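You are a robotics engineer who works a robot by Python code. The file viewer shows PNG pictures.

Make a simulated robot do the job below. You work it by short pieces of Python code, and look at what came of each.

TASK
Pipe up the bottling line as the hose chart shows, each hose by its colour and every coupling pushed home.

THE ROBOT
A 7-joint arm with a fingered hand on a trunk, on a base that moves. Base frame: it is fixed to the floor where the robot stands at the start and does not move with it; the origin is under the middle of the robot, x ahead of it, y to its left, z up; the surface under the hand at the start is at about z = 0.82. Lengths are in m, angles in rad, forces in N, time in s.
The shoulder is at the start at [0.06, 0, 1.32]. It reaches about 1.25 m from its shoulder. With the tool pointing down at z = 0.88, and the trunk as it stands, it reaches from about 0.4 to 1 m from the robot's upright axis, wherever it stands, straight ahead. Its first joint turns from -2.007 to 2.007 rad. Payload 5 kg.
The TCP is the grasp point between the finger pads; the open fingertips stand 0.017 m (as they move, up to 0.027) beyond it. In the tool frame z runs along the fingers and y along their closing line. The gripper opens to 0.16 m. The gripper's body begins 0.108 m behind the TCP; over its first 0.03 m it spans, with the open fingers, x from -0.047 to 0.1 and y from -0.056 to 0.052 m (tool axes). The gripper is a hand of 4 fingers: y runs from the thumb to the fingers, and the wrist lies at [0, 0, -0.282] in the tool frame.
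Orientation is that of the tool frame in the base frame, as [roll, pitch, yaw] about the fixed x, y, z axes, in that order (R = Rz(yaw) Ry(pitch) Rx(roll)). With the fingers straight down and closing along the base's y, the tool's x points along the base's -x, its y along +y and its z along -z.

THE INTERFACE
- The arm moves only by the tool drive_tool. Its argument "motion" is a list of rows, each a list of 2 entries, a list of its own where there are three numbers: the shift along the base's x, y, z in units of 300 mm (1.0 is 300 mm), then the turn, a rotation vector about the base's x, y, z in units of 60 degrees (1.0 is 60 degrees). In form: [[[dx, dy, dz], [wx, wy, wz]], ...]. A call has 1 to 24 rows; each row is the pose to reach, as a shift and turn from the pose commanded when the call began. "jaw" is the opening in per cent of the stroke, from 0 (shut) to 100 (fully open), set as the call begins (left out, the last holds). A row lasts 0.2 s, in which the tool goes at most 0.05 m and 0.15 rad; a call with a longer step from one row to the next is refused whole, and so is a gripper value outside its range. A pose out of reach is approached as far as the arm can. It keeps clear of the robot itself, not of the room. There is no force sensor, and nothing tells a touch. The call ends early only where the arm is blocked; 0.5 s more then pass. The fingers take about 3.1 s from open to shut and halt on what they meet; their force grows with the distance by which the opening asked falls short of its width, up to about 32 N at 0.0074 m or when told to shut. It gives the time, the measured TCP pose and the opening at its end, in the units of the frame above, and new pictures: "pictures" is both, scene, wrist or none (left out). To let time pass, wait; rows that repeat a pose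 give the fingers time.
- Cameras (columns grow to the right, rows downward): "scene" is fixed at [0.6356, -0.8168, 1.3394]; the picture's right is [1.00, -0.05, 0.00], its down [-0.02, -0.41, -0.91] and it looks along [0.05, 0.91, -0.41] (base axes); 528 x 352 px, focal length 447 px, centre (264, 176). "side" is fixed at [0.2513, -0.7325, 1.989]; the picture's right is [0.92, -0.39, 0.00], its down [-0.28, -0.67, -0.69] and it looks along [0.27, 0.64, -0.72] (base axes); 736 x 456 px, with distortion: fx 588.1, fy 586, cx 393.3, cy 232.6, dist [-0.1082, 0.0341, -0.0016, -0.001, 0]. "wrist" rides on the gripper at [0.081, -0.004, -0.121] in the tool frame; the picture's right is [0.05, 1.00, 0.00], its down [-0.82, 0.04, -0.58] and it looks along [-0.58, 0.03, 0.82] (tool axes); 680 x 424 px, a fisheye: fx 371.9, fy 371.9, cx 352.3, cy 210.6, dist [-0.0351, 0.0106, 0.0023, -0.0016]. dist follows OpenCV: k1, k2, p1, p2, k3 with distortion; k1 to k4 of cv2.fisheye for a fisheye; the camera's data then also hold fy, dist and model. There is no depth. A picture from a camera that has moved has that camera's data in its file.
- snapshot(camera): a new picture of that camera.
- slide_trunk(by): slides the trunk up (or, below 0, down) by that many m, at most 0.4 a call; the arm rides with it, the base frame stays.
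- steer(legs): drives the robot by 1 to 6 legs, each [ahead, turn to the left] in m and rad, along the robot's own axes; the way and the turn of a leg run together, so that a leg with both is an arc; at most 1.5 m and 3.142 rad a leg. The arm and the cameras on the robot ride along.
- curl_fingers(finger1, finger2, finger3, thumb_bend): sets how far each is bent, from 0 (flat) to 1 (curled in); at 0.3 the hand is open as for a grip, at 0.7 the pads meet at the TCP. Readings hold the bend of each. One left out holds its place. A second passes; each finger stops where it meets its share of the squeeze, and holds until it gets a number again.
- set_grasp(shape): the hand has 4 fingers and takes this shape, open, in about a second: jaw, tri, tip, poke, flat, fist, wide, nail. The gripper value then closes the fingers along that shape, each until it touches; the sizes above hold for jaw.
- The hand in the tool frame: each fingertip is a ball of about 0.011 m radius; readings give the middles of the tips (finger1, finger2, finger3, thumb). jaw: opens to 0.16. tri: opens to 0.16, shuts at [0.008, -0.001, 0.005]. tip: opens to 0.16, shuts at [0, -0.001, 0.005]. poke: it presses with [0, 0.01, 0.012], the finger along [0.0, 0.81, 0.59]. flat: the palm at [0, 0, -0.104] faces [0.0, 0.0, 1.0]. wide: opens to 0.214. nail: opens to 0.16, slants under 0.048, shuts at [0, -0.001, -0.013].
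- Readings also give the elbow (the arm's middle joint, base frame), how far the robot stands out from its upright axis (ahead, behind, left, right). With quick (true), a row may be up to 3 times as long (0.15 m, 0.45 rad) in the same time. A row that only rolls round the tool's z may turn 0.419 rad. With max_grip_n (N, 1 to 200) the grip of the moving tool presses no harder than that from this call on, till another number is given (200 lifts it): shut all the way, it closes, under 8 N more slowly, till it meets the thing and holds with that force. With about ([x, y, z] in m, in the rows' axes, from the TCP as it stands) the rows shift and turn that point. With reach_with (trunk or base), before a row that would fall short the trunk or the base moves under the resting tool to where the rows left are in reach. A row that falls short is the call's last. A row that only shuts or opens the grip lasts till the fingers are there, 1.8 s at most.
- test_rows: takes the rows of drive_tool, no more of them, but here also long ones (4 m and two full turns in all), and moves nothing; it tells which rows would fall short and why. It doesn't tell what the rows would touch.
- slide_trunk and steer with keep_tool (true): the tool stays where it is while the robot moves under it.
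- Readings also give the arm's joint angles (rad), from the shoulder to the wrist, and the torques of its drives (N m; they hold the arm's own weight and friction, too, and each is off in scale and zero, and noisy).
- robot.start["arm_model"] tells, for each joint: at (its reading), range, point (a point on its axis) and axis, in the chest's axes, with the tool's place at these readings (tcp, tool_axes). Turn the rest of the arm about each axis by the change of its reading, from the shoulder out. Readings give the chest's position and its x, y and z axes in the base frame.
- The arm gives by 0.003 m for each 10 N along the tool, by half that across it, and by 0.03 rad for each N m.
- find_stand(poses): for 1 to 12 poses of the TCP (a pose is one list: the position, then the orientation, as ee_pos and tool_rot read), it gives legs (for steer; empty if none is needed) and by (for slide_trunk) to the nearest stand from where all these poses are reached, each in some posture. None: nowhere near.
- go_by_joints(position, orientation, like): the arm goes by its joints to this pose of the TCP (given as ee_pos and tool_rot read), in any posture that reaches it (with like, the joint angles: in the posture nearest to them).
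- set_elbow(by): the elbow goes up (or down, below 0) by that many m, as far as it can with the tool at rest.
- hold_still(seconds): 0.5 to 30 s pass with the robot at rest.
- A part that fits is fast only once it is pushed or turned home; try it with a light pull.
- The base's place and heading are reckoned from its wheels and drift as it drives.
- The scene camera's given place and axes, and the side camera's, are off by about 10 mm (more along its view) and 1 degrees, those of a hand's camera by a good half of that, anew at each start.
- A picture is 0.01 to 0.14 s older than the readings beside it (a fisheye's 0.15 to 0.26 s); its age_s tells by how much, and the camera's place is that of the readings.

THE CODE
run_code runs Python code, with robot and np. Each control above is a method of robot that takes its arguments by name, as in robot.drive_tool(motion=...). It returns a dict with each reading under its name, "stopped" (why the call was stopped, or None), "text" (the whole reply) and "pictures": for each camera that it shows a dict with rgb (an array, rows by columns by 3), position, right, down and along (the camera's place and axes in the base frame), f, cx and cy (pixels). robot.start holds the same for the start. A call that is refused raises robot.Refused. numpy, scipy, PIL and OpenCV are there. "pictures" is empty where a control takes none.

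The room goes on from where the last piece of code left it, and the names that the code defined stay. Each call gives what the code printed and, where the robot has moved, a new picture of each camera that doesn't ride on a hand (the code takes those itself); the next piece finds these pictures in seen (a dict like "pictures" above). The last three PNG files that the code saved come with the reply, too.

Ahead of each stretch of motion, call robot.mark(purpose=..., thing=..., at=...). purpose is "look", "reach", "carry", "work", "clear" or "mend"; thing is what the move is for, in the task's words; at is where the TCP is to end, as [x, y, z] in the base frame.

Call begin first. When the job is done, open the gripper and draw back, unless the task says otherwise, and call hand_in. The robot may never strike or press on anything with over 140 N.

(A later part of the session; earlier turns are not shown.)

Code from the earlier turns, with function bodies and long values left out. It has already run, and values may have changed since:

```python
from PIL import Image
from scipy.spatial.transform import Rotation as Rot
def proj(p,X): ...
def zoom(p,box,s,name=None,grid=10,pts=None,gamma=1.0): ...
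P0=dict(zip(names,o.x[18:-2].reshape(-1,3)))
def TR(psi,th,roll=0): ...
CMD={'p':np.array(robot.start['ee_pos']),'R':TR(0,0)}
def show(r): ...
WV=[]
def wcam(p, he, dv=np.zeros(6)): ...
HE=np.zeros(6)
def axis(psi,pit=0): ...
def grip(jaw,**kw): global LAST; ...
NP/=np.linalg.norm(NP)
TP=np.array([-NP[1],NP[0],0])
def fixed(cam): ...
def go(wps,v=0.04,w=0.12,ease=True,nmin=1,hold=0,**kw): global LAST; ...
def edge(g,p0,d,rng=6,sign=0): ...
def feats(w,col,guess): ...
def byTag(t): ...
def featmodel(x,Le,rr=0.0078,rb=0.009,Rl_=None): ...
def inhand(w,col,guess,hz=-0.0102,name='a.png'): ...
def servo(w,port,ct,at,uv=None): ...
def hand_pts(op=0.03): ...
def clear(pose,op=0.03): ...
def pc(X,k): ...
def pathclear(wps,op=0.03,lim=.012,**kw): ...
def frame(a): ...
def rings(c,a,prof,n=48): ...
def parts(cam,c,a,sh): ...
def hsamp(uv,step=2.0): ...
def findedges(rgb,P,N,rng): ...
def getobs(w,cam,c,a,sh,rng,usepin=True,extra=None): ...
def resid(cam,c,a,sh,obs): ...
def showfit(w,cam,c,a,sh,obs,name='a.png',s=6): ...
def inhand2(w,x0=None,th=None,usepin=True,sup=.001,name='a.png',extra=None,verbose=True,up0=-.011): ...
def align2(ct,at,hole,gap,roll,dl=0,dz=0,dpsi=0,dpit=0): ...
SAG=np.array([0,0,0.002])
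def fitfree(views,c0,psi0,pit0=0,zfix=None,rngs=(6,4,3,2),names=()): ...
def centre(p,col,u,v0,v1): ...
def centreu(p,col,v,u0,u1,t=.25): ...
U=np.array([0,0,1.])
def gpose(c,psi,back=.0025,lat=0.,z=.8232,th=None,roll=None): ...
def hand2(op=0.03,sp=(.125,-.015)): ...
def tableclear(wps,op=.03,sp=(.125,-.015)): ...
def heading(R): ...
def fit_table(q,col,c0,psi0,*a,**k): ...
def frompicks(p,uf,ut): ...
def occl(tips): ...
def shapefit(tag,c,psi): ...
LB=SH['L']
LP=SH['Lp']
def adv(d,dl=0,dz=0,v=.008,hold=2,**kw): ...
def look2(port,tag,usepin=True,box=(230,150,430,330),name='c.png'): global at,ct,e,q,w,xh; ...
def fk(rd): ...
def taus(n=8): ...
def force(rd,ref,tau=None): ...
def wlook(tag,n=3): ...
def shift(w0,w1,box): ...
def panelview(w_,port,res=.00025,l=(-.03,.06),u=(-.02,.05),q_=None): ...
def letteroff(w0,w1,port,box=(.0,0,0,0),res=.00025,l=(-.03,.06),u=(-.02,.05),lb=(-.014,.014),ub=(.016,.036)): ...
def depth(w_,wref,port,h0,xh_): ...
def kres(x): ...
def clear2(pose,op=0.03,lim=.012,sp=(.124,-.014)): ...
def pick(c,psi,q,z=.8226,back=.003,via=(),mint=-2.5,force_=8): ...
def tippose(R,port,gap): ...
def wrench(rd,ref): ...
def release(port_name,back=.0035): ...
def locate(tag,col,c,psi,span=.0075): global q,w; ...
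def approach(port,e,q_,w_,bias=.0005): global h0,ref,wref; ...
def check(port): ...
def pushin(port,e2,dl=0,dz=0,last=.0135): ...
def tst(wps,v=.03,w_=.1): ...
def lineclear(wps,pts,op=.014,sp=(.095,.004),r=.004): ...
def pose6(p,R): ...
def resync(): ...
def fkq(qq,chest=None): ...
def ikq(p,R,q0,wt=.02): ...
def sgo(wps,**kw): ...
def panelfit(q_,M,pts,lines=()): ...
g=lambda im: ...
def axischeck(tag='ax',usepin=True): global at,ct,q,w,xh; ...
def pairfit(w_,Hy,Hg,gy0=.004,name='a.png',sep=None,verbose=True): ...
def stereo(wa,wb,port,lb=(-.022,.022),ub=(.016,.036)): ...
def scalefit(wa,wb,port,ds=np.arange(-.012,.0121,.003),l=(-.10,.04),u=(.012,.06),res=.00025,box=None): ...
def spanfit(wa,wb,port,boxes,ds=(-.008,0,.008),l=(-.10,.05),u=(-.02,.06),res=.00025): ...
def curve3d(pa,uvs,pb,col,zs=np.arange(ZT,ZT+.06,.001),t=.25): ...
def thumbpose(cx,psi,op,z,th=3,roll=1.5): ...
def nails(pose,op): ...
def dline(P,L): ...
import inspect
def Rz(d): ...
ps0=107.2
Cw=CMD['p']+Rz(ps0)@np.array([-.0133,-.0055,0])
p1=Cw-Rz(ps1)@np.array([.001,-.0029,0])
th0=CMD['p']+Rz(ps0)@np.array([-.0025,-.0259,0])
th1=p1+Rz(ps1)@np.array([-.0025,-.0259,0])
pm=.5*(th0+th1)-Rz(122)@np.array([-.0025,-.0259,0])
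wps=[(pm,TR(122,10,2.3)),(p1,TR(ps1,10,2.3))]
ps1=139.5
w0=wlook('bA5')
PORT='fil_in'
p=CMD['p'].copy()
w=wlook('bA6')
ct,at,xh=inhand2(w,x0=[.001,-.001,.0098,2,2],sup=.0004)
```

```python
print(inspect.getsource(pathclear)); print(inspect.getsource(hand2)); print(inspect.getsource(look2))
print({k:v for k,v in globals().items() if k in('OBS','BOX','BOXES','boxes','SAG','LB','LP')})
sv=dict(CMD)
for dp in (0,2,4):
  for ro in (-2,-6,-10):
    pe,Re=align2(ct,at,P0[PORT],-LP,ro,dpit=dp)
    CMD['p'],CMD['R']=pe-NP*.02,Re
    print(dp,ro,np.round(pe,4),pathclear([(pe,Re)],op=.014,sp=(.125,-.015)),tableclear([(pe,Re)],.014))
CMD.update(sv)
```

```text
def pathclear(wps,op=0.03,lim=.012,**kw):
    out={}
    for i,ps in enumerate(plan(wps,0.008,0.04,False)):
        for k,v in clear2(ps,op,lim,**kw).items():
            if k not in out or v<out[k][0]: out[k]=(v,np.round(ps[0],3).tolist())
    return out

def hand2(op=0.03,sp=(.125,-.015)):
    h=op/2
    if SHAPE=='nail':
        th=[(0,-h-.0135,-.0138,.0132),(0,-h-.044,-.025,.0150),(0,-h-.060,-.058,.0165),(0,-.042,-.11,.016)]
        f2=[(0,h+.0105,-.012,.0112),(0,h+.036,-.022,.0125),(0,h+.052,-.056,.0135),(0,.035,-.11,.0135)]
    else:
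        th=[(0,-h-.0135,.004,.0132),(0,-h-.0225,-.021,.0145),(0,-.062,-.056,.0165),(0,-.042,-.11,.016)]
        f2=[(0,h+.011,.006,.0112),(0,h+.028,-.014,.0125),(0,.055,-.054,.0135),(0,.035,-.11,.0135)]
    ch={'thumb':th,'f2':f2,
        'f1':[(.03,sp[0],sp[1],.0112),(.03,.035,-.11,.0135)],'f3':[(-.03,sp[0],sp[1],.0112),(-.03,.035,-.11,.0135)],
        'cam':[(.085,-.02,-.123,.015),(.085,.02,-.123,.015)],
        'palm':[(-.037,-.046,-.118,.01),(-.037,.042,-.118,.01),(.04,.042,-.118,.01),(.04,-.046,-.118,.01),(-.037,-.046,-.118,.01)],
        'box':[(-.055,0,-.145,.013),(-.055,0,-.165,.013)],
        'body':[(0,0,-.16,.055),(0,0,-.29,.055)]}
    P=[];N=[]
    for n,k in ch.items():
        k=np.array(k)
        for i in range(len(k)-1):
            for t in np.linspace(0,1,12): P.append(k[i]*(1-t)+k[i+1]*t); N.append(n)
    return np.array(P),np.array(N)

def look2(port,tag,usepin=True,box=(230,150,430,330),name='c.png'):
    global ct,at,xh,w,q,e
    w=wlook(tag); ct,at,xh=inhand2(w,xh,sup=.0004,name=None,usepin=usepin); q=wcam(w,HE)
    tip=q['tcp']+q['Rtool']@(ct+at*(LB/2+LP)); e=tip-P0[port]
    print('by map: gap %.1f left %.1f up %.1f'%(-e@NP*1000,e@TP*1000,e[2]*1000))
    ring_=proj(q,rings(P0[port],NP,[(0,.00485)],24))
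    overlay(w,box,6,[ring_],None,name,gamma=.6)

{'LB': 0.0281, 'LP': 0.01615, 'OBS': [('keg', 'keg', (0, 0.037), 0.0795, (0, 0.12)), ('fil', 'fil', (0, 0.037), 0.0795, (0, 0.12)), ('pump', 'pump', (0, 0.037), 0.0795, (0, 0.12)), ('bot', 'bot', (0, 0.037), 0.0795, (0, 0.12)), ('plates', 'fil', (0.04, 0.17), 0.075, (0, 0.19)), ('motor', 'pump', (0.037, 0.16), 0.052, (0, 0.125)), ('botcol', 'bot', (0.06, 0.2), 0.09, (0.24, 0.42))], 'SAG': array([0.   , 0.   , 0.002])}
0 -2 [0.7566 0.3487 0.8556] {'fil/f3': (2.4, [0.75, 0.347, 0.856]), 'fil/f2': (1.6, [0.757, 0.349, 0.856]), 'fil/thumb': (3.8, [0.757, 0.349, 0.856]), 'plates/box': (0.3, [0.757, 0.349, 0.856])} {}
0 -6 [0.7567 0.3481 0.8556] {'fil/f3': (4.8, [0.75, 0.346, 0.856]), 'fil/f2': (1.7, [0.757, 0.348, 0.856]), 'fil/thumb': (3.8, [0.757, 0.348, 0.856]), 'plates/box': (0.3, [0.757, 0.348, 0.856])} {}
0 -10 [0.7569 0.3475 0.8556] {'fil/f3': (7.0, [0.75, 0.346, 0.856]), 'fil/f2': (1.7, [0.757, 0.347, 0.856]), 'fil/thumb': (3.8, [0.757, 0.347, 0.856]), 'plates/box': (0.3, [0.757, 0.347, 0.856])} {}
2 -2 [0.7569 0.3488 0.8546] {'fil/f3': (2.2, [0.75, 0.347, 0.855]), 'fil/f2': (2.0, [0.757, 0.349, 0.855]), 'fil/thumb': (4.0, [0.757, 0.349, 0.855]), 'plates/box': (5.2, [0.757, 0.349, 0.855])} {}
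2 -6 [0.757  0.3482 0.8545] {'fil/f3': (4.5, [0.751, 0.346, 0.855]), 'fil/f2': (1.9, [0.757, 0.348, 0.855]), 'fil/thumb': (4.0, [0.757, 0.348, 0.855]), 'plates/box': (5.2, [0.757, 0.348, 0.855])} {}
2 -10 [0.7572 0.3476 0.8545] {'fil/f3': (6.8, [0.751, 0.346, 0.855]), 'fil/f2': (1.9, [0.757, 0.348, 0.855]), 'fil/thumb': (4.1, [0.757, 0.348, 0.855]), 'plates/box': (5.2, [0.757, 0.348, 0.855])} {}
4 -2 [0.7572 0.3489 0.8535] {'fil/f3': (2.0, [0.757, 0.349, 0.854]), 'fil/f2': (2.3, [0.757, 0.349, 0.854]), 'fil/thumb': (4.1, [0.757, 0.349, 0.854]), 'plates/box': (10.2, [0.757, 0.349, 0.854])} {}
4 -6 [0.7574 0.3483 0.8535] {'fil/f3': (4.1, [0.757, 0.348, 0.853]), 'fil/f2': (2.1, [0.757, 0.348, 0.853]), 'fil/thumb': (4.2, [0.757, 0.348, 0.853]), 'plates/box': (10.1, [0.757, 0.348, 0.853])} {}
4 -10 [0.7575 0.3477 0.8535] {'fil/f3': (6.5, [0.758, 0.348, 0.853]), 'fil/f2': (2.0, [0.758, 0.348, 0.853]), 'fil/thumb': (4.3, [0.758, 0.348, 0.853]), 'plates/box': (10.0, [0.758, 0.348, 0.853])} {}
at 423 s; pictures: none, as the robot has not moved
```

```python
pf,Rf=align2(ct,at,P0[PORT],0.065,-2,dz=.022,dpit=2)
wps=[(np.array([.465,.452,.893]),TR(110,9,1)),(np.array([.545,.405,.898]),TR(72,8,0)),(np.array([.620,.350,.892]),TR(35,8,-1)),(pf,Rf)]
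red=[(.70,.57,.864),(.68,.54,.86),(.66,.46,.853),(.635,.39,.84),(.568,.31,.832),(.52,.2,.825)]
grn=[(.775,.274,.8645),(.753,.268,.865),(.737,.167,.836)]
print(pf,tst(wps)); print(pathclear(wps,op=.014,sp=(.095,.004)),lineclear(wps,red),lineclear(wps,grn))
sv=dict(CMD); CMD['p'],CMD['R']=pf,Rf
for ro in (-4,-6,-8,-10):
    w2=[align2(ct,at,P0[PORT],.024,ro,dpit=2),align2(ct,at,P0[PORT],-LP,ro,dpit=2)]
    print(ro,tst(w2) if 0 else '',lineclear(w2,red,sp=(.125,-.015)),lineclear(w2,grn,sp=(.125,-.015)),lineclear(w2,[P0['fil_out'],P0['fil_out']-NP*.03],sp=(.125,-.015),r=.009),tableclear(w2,.014))
CMD.update(sv)
```

```text
[0.6784 0.3283 0.8766] every row is in reach
{} {'f3': 17, 'f1': 9} {}
-4  {'f3': 26, 'f1': -9} {'thumb': 14} {'thumb': 9} {}
-6  {'f3': 26, 'f1': -12} {'thumb': 16} {'thumb': 11} {}
-8  {'f3': 25, 'f1': -14} {'thumb': 17} {'thumb': 12} {}
-10  {'f3': 24, 'f1': -10} {'thumb': 19} {'thumb': 14} {}
at 424 s; pictures: scene, side
```

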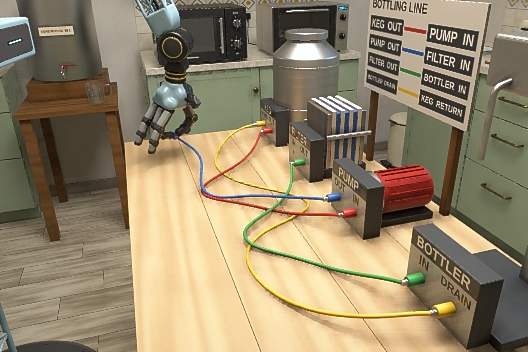

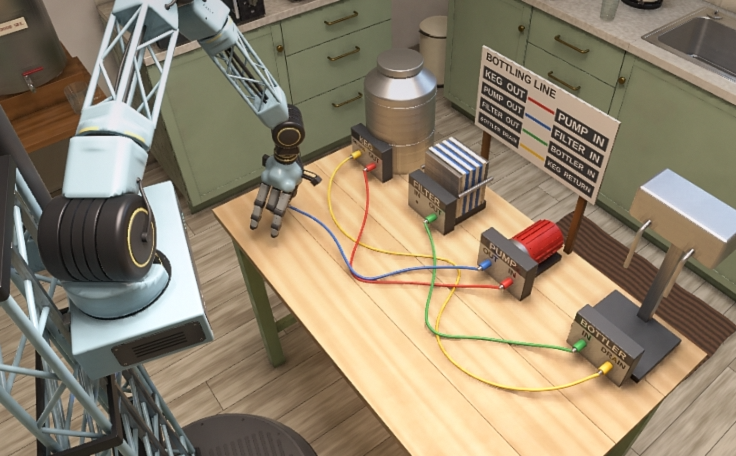

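```python
sc=fixed('scene'); sd=fixed('side')
zoom(sc,(190,105,310,205),9,'a.png',pts=proj(sc,np.array(red)))
zoom(sd,(320,140,450,290),7,'b.png',pts=proj(sd,np.array(red)))
```

```text
at 424 s; pictures: a.png, b.png
```

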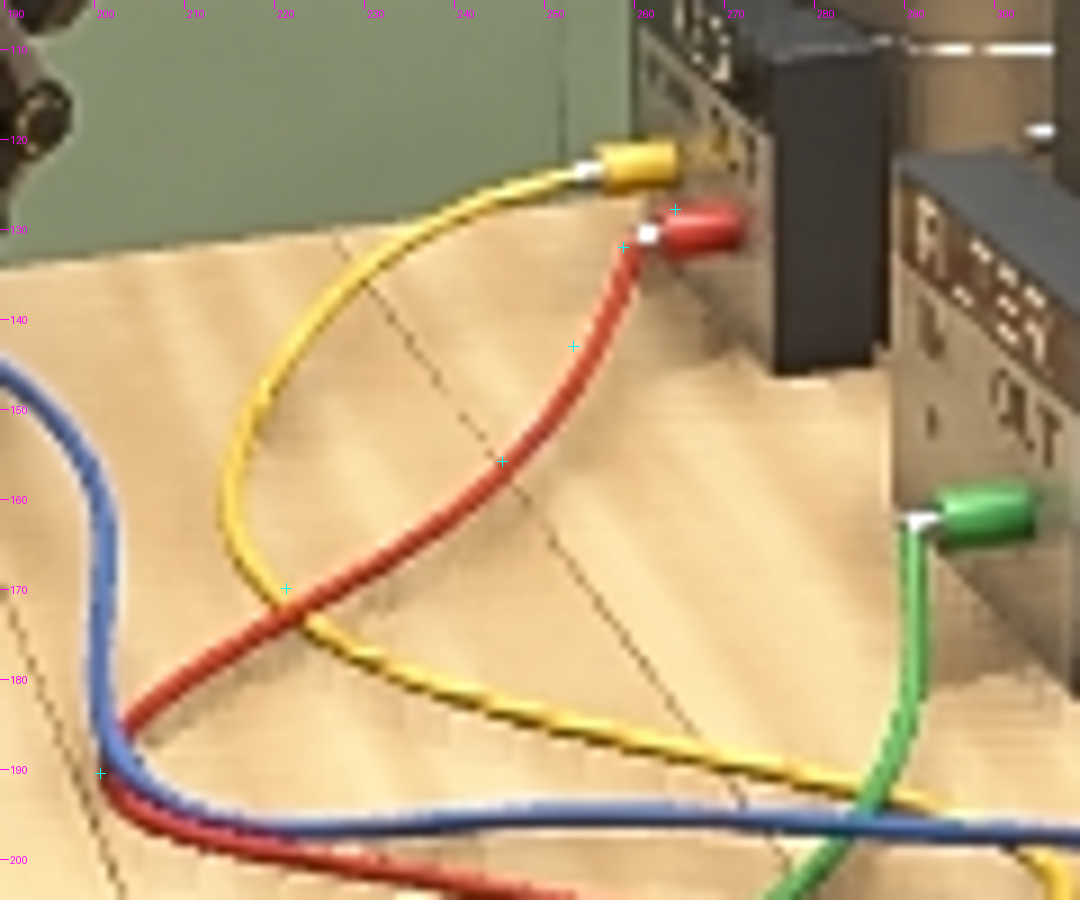

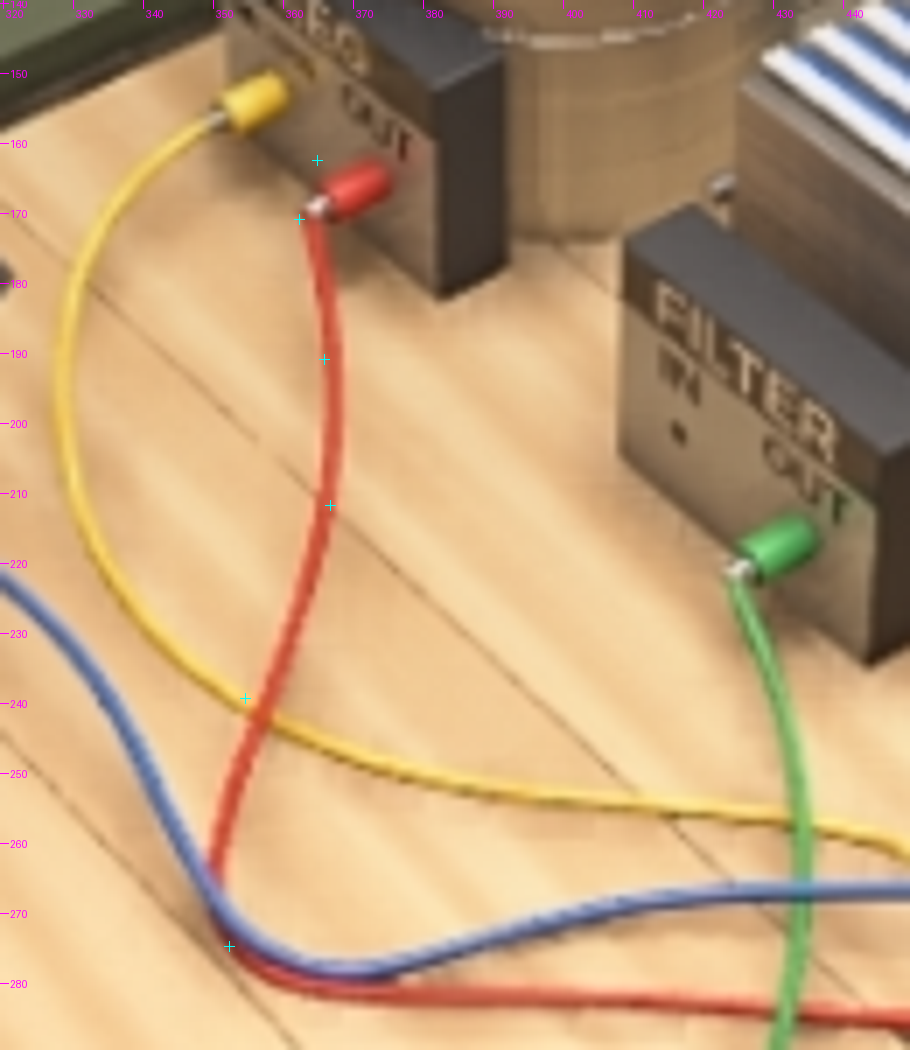

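```python
uv=[centreu(sc,'red',v,235,266) for v in (136,140,144,148,152,156,160)]+[centreu(sc,'red',v,215,250) for v in (164,168)]
rd=curve3d(sc,uv,sd,'red'); print(np.round(rd,3))
red=[(.683,.545,.863),(.672,.50,.857),(.662,.45,.849),(.638,.39,.839),(.605,.345,.833),(.57,.305,.83),(.52,.2,.825)]
sv=dict(CMD); CMD['p'],CMD['R']=pf,Rf
for sp in ((.095,.004),(.076,.009),(.06,.011)):
  for ro in (-3,-6):
    w2=[align2(ct,at,P0[PORT],.022,ro,dpit=2),align2(ct,at,P0[PORT],-LP,ro,dpit=2)]
    print(sp,ro,lineclear(w2,red,sp=sp),tableclear(w2,.014,sp),pathclear(w2,op=.014,sp=(.125,-.015)))
CMD.update(sv)
```

```text
[[0.678 0.504 0.859]
 [0.673 0.493 0.85 ]
 [0.667 0.471 0.845]
 [0.658 0.448 0.841]
 [0.65  0.425 0.837]
 [0.638 0.402 0.834]
 [0.626 0.381 0.83 ]
 [0.611 0.357 0.828]
 [0.593 0.332 0.827]]
(0.095, 0.004) -3 {'f3': 29, 'f1': -10} {} {'fil/f3': (3.0, [0.749, 0.347, 0.855]), 'fil/f2': (2.0, [0.757, 0.349, 0.855]), 'fil/thumb': (4.0, [0.757, 0.349, 0.855]), 'plates/box': (5.2, [0.757, 0.349, 0.855])}
(0.095, 0.004) -6 {'f3': 29, 'f1': -12} {'f1': 3.4} {'fil/f3': (4.5, [0.757, 0.348, 0.855]), 'fil/f2': (1.9, [0.757, 0.348, 0.855]), 'fil/thumb': (4.0, [0.757, 0.348, 0.855]), 'plates/box': (5.2, [0.757, 0.348, 0.855])}
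(0.076, 0.009) -3 {'f1': -4} {'f1': 4.5} {'fil/f3': (3.0, [0.749, 0.347, 0.855]), 'fil/f2': (2.0, [0.757, 0.349, 0.855]), 'fil/thumb': (4.0, [0.757, 0.349, 0.855]), 'plates/box': (5.2, [0.757, 0.349, 0.855])}
(0.076, 0.009) -6 {'f1': -5} {'f1': 0.4} {'fil/f3': (4.5, [0.757, 0.348, 0.855]), 'fil/f2': (1.9, [0.757, 0.348, 0.855]), 'fil/thumb': (4.0, [0.757, 0.348, 0.855]), 'plates/box': (5.2, [0.757, 0.348, 0.855])}
(0.06, 0.011) -3 {'f1': 3} {'f1': 3.3} {'fil/f3': (3.0, [0.749, 0.347, 0.855]), 'fil/f2': (2.0, [0.757, 0.349, 0.855]), 'fil/thumb': (4.0, [0.757, 0.349, 0.855]), 'plates/box': (5.2, [0.757, 0.349, 0.855])}
(0.06, 0.011) -6 {'f1': 3} {'f1': 0.1} {'fil/f3': (4.5, [0.757, 0.348, 0.855]), 'fil/f2': (1.9, [0.757, 0.348, 0.855]), 'fil/thumb': (4.0, [0.757, 0.348, 0.855]), 'plates/box': (5.2, [0.757, 0.348, 0.855])}
at 424 s; pictures: none, as the robot has not moved
```

```python
red=[(.683,.545,.863),(.675,.50,.853),(.667,.471,.845),(.658,.448,.841),(.65,.425,.837),(.638,.402,.834),(.611,.357,.829),(.57,.305,.83),(.52,.2,.825)]
sv=dict(CMD); CMD['p'],CMD['R']=pf,Rf
for ro in (-1,-2,-3,-4,-6):
    w2=[align2(ct,at,P0[PORT],.022,ro,dpit=2),align2(ct,at,P0[PORT],-LP,ro,dpit=2)]
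    print(ro,lineclear(w2,red,sp=(.127,-.019)),pathclear(w2,op=.014,sp=(.127,-.019)))
CMD.update(sv)
print(lineclear(wps,red))
```

```text
-1 {'f1': 9} {'fil/f3': (2.3, [0.757, 0.349, 0.855]), 'fil/f2': (2.0, [0.757, 0.349, 0.855]), 'fil/thumb': (4.0, [0.757, 0.349, 0.855]), 'plates/box': (5.2, [0.757, 0.349, 0.855])}
-2 {'f1': 7} {'fil/f3': (2.9, [0.757, 0.349, 0.855]), 'fil/f2': (2.0, [0.757, 0.349, 0.855]), 'fil/thumb': (4.0, [0.757, 0.349, 0.855]), 'plates/box': (5.2, [0.757, 0.349, 0.855])}
-3 {'f1': 5} {'fil/f3': (3.7, [0.749, 0.347, 0.855]), 'fil/f2': (2.0, [0.757, 0.349, 0.855]), 'fil/thumb': (4.0, [0.757, 0.349, 0.855]), 'plates/box': (5.2, [0.757, 0.349, 0.855])}
-4 {'f1': 3} {'fil/f3': (4.5, [0.757, 0.348, 0.855]), 'fil/f2': (1.9, [0.757, 0.348, 0.855]), 'fil/thumb': (4.0, [0.757, 0.348, 0.855]), 'plates/box': (5.2, [0.757, 0.348, 0.855])}
-6 {'f3': 29, 'f1': -2} {'fil/f3': (4.9, [0.757, 0.348, 0.855]), 'fil/f2': (1.9, [0.757, 0.348, 0.855]), 'fil/thumb': (4.0, [0.757, 0.348, 0.855]), 'plates/box': (5.2, [0.757, 0.348, 0.855])}
{'f3': 26, 'f1': 17}
at 424 s; pictures: none, as the robot has not moved
```

```python
RO=-3.5
sgo(wps,op=.014,sp=(.095,.004),turn=135,v=.03,w=.12,max_grip_n=24)
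LAST=robot.curl_fingers(finger1=0,finger3=0); show(LAST)
wF=wlook('bA7'); Image.fromarray(wF['rgb']).resize((1360,848),Image.BICUBIC).save('b.png')
xh[2]=.0094
ct,at,xh=inhand2(wF,x0=xh,sup=.0004)
e,a,q=servo(wF,PORT,ct,at)
```

```text
t 427.9 stopped None pos [0.6781, 0.3281, 0.8746] err mm [-0.3 -0.2 -2. ] rot err [-0.0003 -0.0046  0.0026]
  bend [0.27, 0.73, 0.27, 0.58] tips [[0.0303, 0.0946, 0.0046], [0.0004, 0.015, -0.0108], [-0.0301, 0.0946, 0.0054], [-0.0002, -0.0188, -0.0145]]
  q [-1.068, 1.246, -0.747, 1.721, -1.817, -0.613, 0.942] tau [-0.66, -42.95, -15.14, -4.8, -0.03, 0.17, 0.19] elbow [0.3209, 0.4105, 1.4857]
t 428.8 stopped None pos [0.6769, 0.3287, 0.8758] err mm [-1.5  0.4 -0.8] rot err [-0.0005  0.0014 -0.0023]
  bend [0.03, 0.73, 0.03, 0.58] tips [[0.0301, 0.1221, -0.0136], [-0.0005, 0.0143, -0.0125], [-0.03, 0.123, -0.0137], [-0.0002, -0.0188, -0.0145]]
  q [-1.068, 1.248, -0.75, 1.716, -1.826, -0.623, 0.956] tau [-0.78, -42.98, -15.04, -4.8, 0.08, 0.16, 0.21] elbow [0.3223, 0.4091, 1.4834]
in hand fwd,left,up [-0.1 -1.2  8.7] yaw 2.6 pitch 6.5 tip [29.9  0.2 12.2] res 0.24 [41, 38, 29]
hole px [338.1194 319.2617] vs map mm [-0.8  0.6] | tip: gap 65.9 left 1.1 up 21.4 | yaw -0.9 pitch 3.8
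at 429 s; pictures: scene, side, b.png, a.png
```

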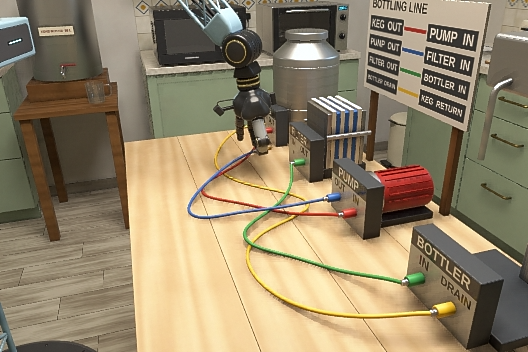

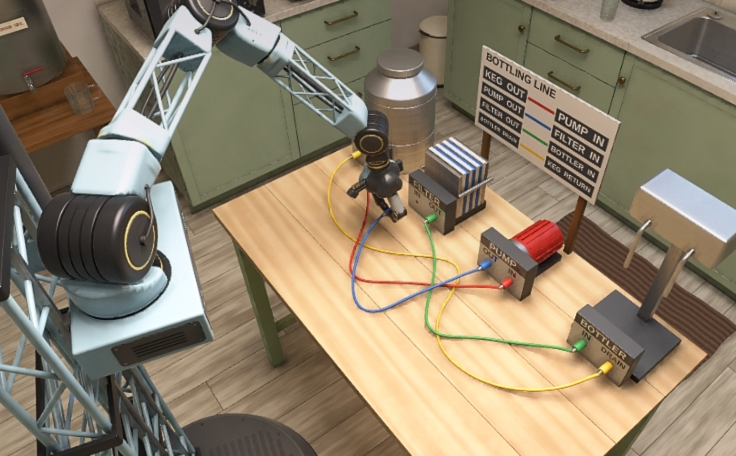

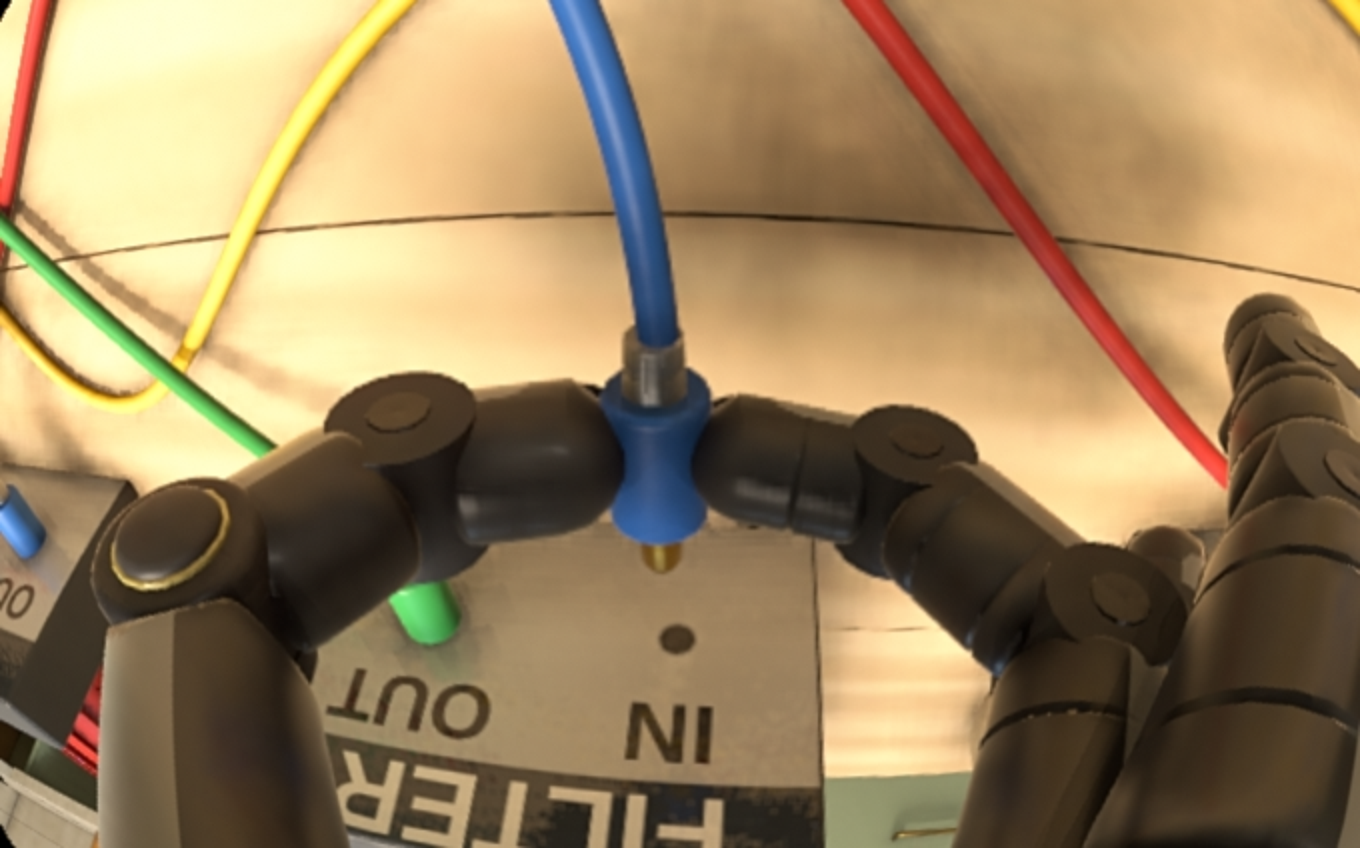

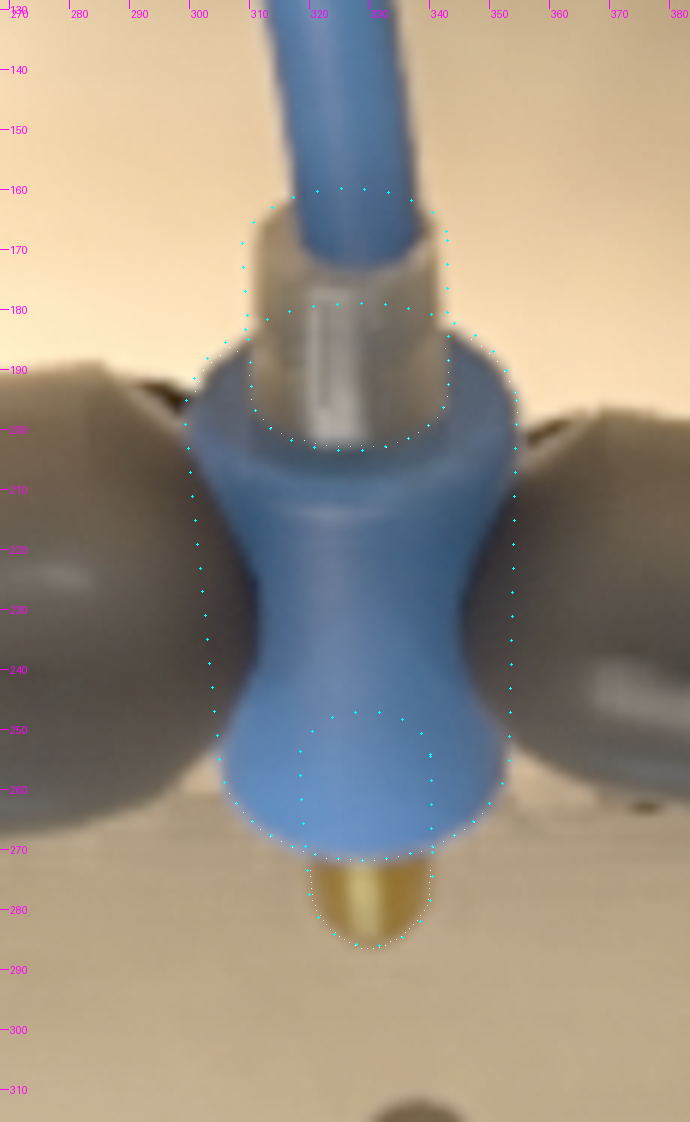

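```python
print([(i,p['tag']) for i,p in enumerate(WV)][-45:])
for i,p in list(enumerate(WV))[-45:]:
    if abs(p['tips'][1][1]-p['tips'][3][1])<.037:
        try:
            c_,a_,x_=inhand2(p,[.001,-.001,.0094,0,2],sup=.0004,name=None,verbose=False); qq=wcam(p,HE); A=qq['Rtool']@a_
            print(i,p['tag'],np.round(x_[:3]*1000,1),np.round(x_[3:],1),'world pitch %.1f'%np.degrees(np.arcsin(A[2])),np.round(p['ee'],4),np.round(p['tips'][[1,3]][:,1:]*1000,1).tolist())
        except Exception as ex: print(i,ex)
```

```text
[(128, 'push2'), (129, 'pull'), (130, 'aboveY2'), (131, 'atY2'), (132, 'liftY2'), (133, 'liftY2b'), (134, 'layY2'), (135, 'relY2'), (136, 'relY2b'), (137, 'aboveY2p'), (138, 'atY2p'), (139, 'liftY2p'), (140, 'farY2'), (141, 'preY2'), (142, 'gap3_keg_ret'), (143, 'ax'), (144, 'ax'), (145, 'pull'), (146, 'aboveBlue'), (147, 'atB'), (148, 'liftB'), (149, 'carryB'), (150, 'layB'), (151, 'relB'), (152, 'aboveBp'), (153, 'atBp'), (154, 'liftBp'), (155, 'farB'), (156, 'preB'), (157, 'gap3_pump_out'), (158, 'ax'), (159, 'ax'), (160, 'ax'), (161, 'pull'), (162, 'aboveA'), (163, 'cageA'), (164, 'cageA2'), (165, 'cageA3'), (166, 'bA1'), (167, 'bA2'), (168, 'bA3'), (169, 'bA4'), (170, 'bA5'), (171, 'bA6'), (172, 'bA7')]
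128 push2 [ 0.6 -1.   8.7] [ 0.4 -1.6] world pitch -6.7 [ 0.9165 -0.3013  0.8598] [[14.8, -11.7], [-18.4, -14.4]]
129 pull [ 1.1 -1.4  8.8] [-1.6 -1. ] world pitch -7.5 [ 0.9151 -0.3025  0.8614] [[13.6, -11.7], [-19.3, -14.2]]
132 liftY2 [ 2.2 -0.9  9.4] [-4.1  1.3] world pitch -13.0 [0.385  0.479  0.8713] [[9.1, -11.0], [-14.1, -13.0]]
133 liftY2b [ 1.4 -1.3  9. ] [-3.2  7.7] world pitch -46.4 [0.4203 0.4475 0.93  ] [[9.1, -11.0], [-14.1, -13.0]]
134 layY2 [4.6 0.  9.4] [1.8 4.3] world pitch -4.5 [0.5094 0.3372 0.8377] [[9.1, -11.0], [-14.1, -13.0]]
139 liftY2p [ 3.1 -1.2  9.5] [0.7 1.3] world pitch 3.6 [0.4119 0.4281 0.8723] [[16.1, -12.3], [-20.7, -14.2]]
140 farY2 [ 2.3 -1.5  9.6] [0.8 1.8] world pitch 0.8 [0.5962 0.5938 0.8707] [[14.0, -12.1], [-19.8, -14.3]]
141 preY2 [ 2.3 -1.4  9.5] [1.  2.3] world pitch 0.5 [0.6462 0.6068 0.8557] [[14.0, -12.1], [-19.2, -14.0]]
142 gap3_keg_ret [ 2.5 -1.5  9.4] [0.9 3.4] world pitch 1.6 [0.6681 0.612  0.8554] [[14.0, -12.1], [-19.2, -14.0]]
143 ax [ 2.  -1.7  9.6] [-0.1  3.9] world pitch 2.2 [0.6764 0.6155 0.8558] [[14.0, -12.1], [-19.2, -14.0]]
144 ax [ 1.4 -1.7  9.6] [0.1 3.1] world pitch 1.4 [0.6876 0.6196 0.8561] [[14.0, -12.1], [-19.2, -14.0]]
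145 pull [ 2.2 -1.5  9.4] [0.2 2.8] world pitch 1.1 [0.6851 0.618  0.8564] [[14.0, -12.1], [-19.2, -14.0]]
148 liftB [ 1.2 -0.7  9.1] [-3.9  0.8] world pitch -11.7 [0.439  0.4395 0.9044] [[7.3, -10.4], [-13.3, -13.1]]
149 carryB [ 1.3 -0.3  9.3] [-5.8  2.1] world pitch -9.3 [0.434  0.0385 0.8956] [[7.3, -10.4], [-13.3, -13.1]]
150 layB [ 0.9 -0.8  9.1] [-5.1  9.3] world pitch -0.1 [0.4052 0.0889 0.8365] [[7.3, -10.4], [-13.3, -13.1]]
154 liftBp [ 0.5 -1.1  9.2] [0.4 0.5] world pitch -0.4 [0.5839 0.1152 0.8725] [[15.7, -12.2], [-20.1, -15.6]]
155 farB [-0.3 -0.7  9.3] [0.  0.5] world pitch 0.4 [0.7501 0.047  0.8775] [[15.2, -11.9], [-18.0, -14.4]]
156 preB [-0.4 -0.7  9.4] [0.1 0.2] world pitch -0.0 [0.7915 0.0548 0.8559] [[15.2, -11.9], [-18.0, -14.4]]
157 gap3_pump_out [ 0.1 -0.7  9.2] [0.1 0.9] world pitch 0.6 [0.8138 0.061  0.8556] [[15.2, -11.9], [-18.0, -14.4]]
158 ax [ 0.5 -0.7  9.3] [-0.1  4.6] world pitch 4.5 [0.8218 0.0628 0.8563] [[15.2, -11.9], [-18.3, -14.6]]
159 ax [ 0.3 -0.3  8.7] [1.3 1.7] world pitch 1.4 [0.8283 0.0651 0.856 ] [[15.2, -11.9], [-18.3, -14.6]]
160 ax [-0.  -0.3  8.9] [0.7 1.3] world pitch 1.0 [0.8288 0.0651 0.8561] [[15.2, -11.9], [-18.3, -14.6]]
161 pull [ 0.7 -0.3  8.9] [0.8 1.9] world pitch 1.7 [0.8284 0.0639 0.858 ] [[15.2, -11.9], [-18.2, -14.2]]
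170 bA5 [ 1.  -1.6  8.6] [3.3 3.3] world pitch 3.6 [0.4088 0.4814 0.8237] [[14.6, -11.6], [-20.0, -15.0]]
171 bA6 [ 0.1 -1.4  8.6] [3.5 4.8] world pitch 5.1 [0.4203 0.4725 0.8789] [[15.0, -10.8], [-20.5, -14.0]]
172 bA7 [-0.1 -1.2  8.7] [2.6 6.5] world pitch 3.9 [0.6769 0.3287 0.8758] [[14.3, -12.5], [-18.8, -14.5]]
at 429 s; pictures: none, as the robot has not moved
```

```python
pp,Rp=align2(ct,at,P0[PORT],0.023,RO,dpit=2)
wps=[(pp+SAG*.5,Rp)]
print(lineclear(wps,red,sp=(.123,-.014)))
sgo(wps,op=.014,sp=(.123,-.014),v=.015,hold=1)
w=wlook('bA8'); Image.fromarray(w['rgb']).resize((1360,848),Image.BICUBIC).save('b.png')
xh[2]=.0094
ct,at,xh=inhand2(w,x0=xh,sup=.0004)
e,a,q=servo(w,PORT,ct,at); tau0=np.array(LAST['joint torques'])
spanfit(wF,w,PORT,[((-.014,.014),(.016,.036)),((-.008,.008),(-.007,.008)),((-.092,-.058),(.016,.036))])
```

```text
{'f1': 2}
t 430.3 stopped None pos [0.719, 0.338, 0.8551] err mm [ 0.4 -0.3 -0.6] rot err [ 0.0062 -0.0014  0.0035]
  bend [0.0, 0.73, 0.0, 0.58] tips [[0.0301, 0.1254, -0.0154], [-0.0005, 0.0143, -0.0125], [-0.0307, 0.1257, -0.0162], [-0.0002, -0.0188, -0.0145]]
  q [-1.033, 1.342, -0.787, 1.548, -1.909, -0.707, 1.066] tau [-0.15, -45.21, -16.43, -4.38, 0.03, 0.14, 0.31] elbow [0.3435, 0.408, 1.4375]
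in hand fwd,left,up [-0.4 -1.2  8.9] yaw 2.5 pitch 6.0 tip [29.6  0.1 12.1] res 0.22 [40, 37, 29]
hole px [330.287  315.4875] vs map mm [-0.4  2.1] | tip: gap 23.2 left 0.7 up -1.4 | yaw 0.0 pitch 1.7
-0.008 [0.52 1.34 0.97 0.52 2.09 0.98 2.51 1.81 0.14]
0 [0.37 1.23 0.97 0.38 1.48 0.98 1.47 1.76 0.32]
0.008 [0.21 1.25 0.96 0.21 1.08 0.99 0.5  1.6  0.63]
at 430 s; pictures: scene, side, b.png, a.png
```

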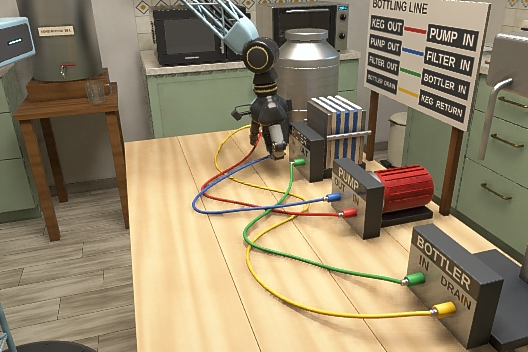

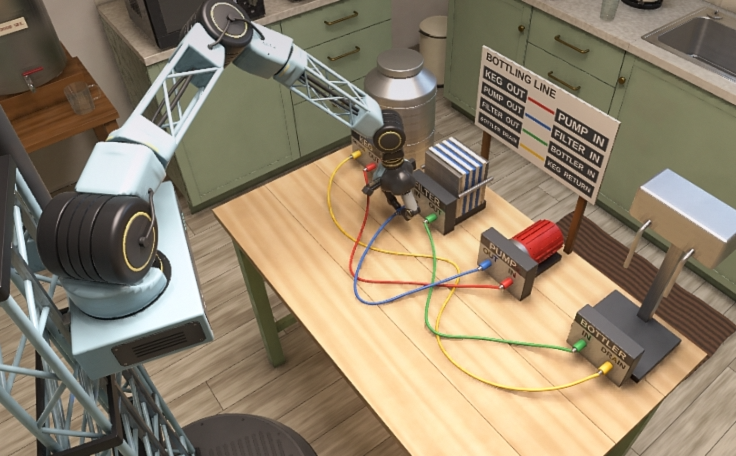

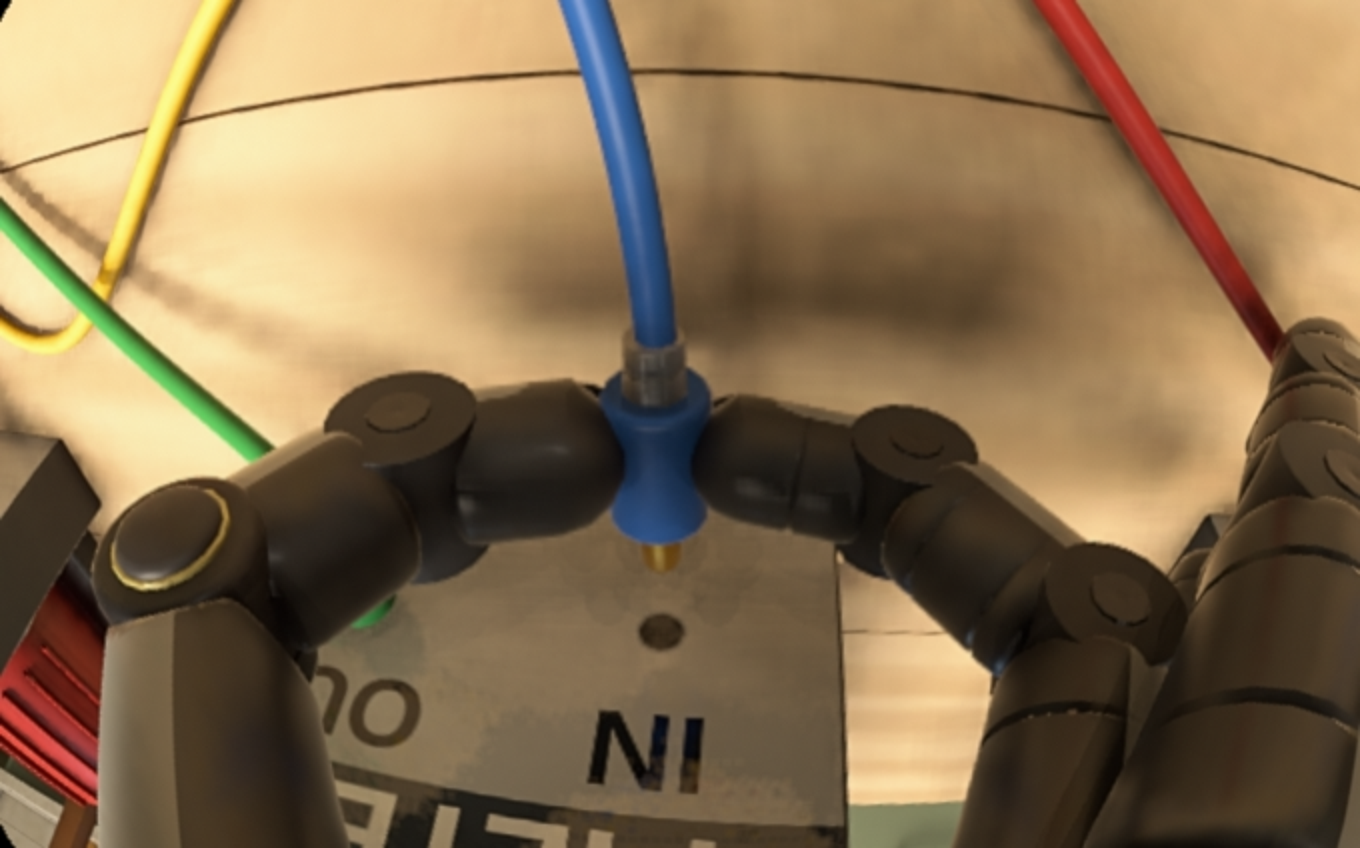

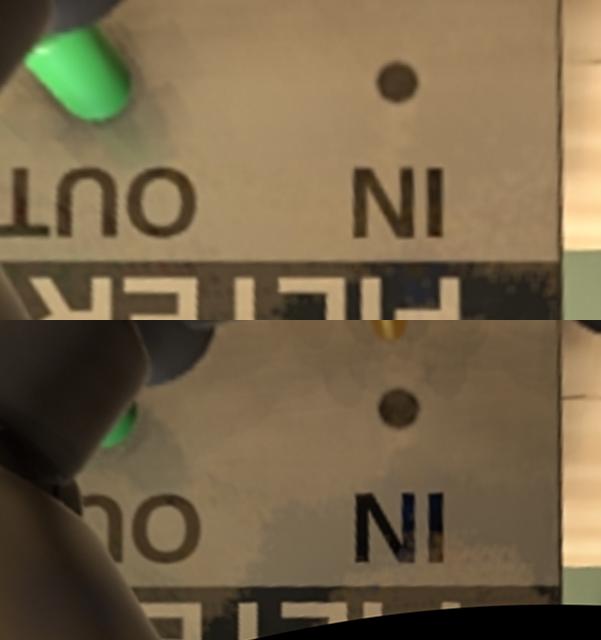

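```python
spanfit(wF,w,PORT,[((-.014,.014),(.018,.040)),((-.008,.008),(-.007,.008)),((-.069,-.049),(.018,.039))],ds=(-.004,0,.004,.008,.012))
for i,p in enumerate(WV):
    if 'fil' in p['tag'].lower(): print(i,[WV[k]['tag'] for k in range(i-2,i+5)])
```

```text
-0.004 [0.44 1.31 0.96 0.45 1.7  0.98 1.7  1.62 0.98]
0 [0.37 1.15 0.96 0.38 1.48 0.98 1.18 1.59 0.99]
0.004 [0.29 1.19 0.96 0.3  1.28 0.99 0.71 1.57 0.99]
0.008 [0.21 1.23 0.96 0.21 1.08 0.99 0.27 1.58 0.99]
0.012 [ 0.13  1.32  0.96  0.1   0.93  0.99 -0.15  1.62  0.99]
98 ['at', 'liftG1', 'preFilOut', 'gap3_fil_out', 'in_fil_out', 'aboveY1hose', 'atY1']
99 ['liftG1', 'preFilOut', 'gap3_fil_out', 'in_fil_out', 'aboveY1hose', 'atY1', 'liftY1']
100 ['preFilOut', 'gap3_fil_out', 'in_fil_out', 'aboveY1hose', 'atY1', 'liftY1', 'liftY1b']
at 430 s; pictures: a.png
```

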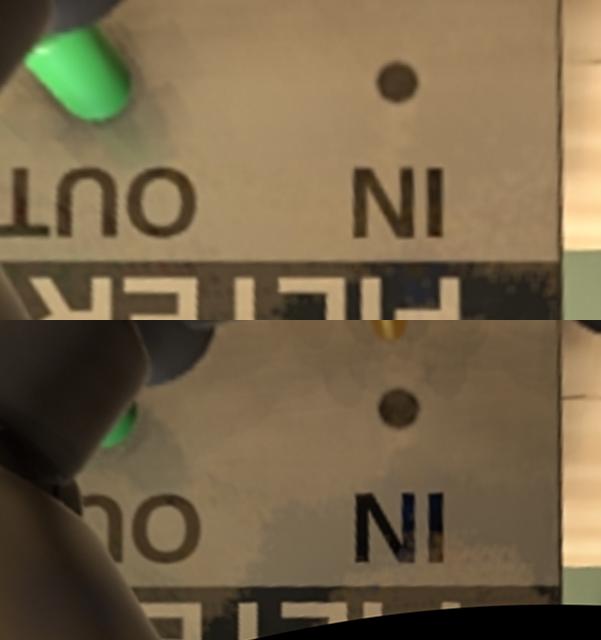

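```python
for i in (98,99,100):
    p=WV[i]; qq=wcam(p,HE); c_,a_,x_=inhand2(p,[.001,-.001,.0094,0,2],sup=.0004,name=None,verbose=False,usepin=i<100)
    F=qq['tcp']+qq['Rtool']@(c_+a_*LB/2)-P0['fil_out']
    print(p['tag'],np.round(x_[:3]*1000,1),np.round(x_[3:],1),'front vs map n,l,u',np.round([F@NP*1e3,F@TP*1e3,F[2]*1e3],1))
p=WV[98]; c_,a_,x_=inhand2(p,[.001,-.001,.0094,0,2],sup=.0004,name=None,verbose=False)
servo(p,'fil_out',c_,a_)
print((P0['fil_in']-P0['fil_out'])@np.array([NP,TP,U]).T)
for wb in (wF,w):
    print(wb['tag']); spanfit(WV[98],wb,PORT,[((-.014,.014),(.018,.040)),((-.069,-.049),(.018,.039))],ds=(0,))
Image.fromarray(np.vstack([panelview(k,PORT,.00025,(-.13,.06),(-.02,.06)) for k in (WV[98],wF,w)])).save('a.png')
```

```text
preFilOut [ 0.2 -1.5  9.5] [0.1 2.4] front vs map n,l,u [-40.7   0.2  -0.3]
gap3_fil_out [ 0.4 -1.6  9.5] [-0.  3.] front vs map n,l,u [-17.6  -1.7   0.8]
in_fil_out [ 0.6 -1.4  9.2] [0.8 5.2] front vs map n,l,u [ 0.2 -1.7  1.7]
hole px [327.6849 314.6855] vs map mm [-0.1  1.3] | tip: gap 24.6 left 0.5 up -1.7 | yaw 0.9 pitch -0.3
[-0.0001  0.0757 -0.    ]
bA7
0 [  nan   nan   nan -0.59 -1.11  0.98]
bA8
0 [ nan  nan  nan 0.59 0.5  0.97]
at 430 s; pictures: a.png
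```

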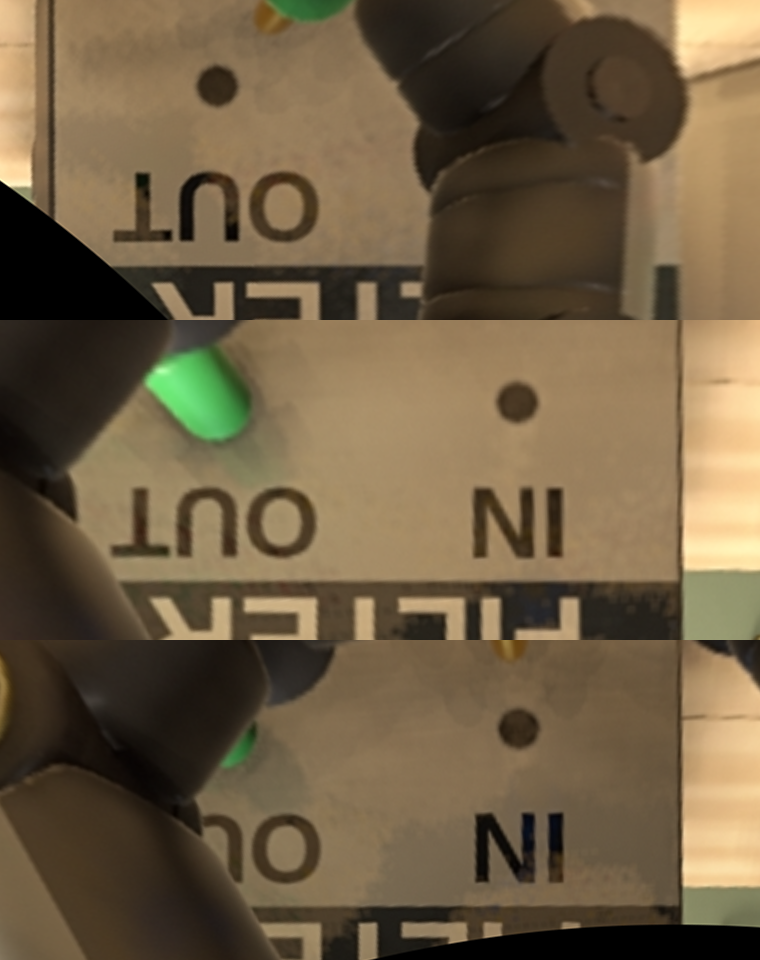

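```python
P0[PORT]=P0[PORT]+NP*.001
e,a,q=servo(w,PORT,ct,at)
e2=approach(PORT,e,q,w,bias=.0002)
print(force(LAST,tau0)); print(np.round(xh[:3]*1000,1),xh[3:])
Image.fromarray(w['rgb']).resize((1360,848),Image.BICUBIC).save('b.png')
```

```text
hole px [330.2872 315.4855] vs map mm [-0.5  1.5] | tip: gap 24.2 left 0.8 up -0.7 | yaw 0.0 pitch 1.7
t 431.6 stopped None pos [0.7384, 0.3437, 0.8555] err mm [-0.9  0.7 -1.1] rot err [ 0.0062 -0.0014  0.0035]
  bend [0.0, 0.73, 0.0, 0.58] tips [[0.0301, 0.1254, -0.0154], [-0.0005, 0.0143, -0.0125], [-0.0307, 0.1257, -0.0162], [-0.0002, -0.0188, -0.0145]]
  q [-1.014, 1.365, -0.805, 1.485, -1.93, -0.737, 1.103] tau [-0.99, -45.81, -16.69, -5.39, 0.01, 0.19, 0.34] elbow [0.3509, 0.4048, 1.4306]
in hand fwd,left,up [ 0.2 -1.2  8.5] yaw 2.6 pitch 7.0 tip [30.2  0.1 12.2] res 0.20 [40, 38, 29]
by map: gap 3.8 left -0.9 up 1.2
pin vs seen hole: gap 3.8 left 1.2 up 1.2 (match 0.94)
[0.2 0.4 1. ]
[ 0.2 -1.2  8.5] [2.5901 7.0094]
at 432 s; pictures: scene, side, c.png, b.png
```

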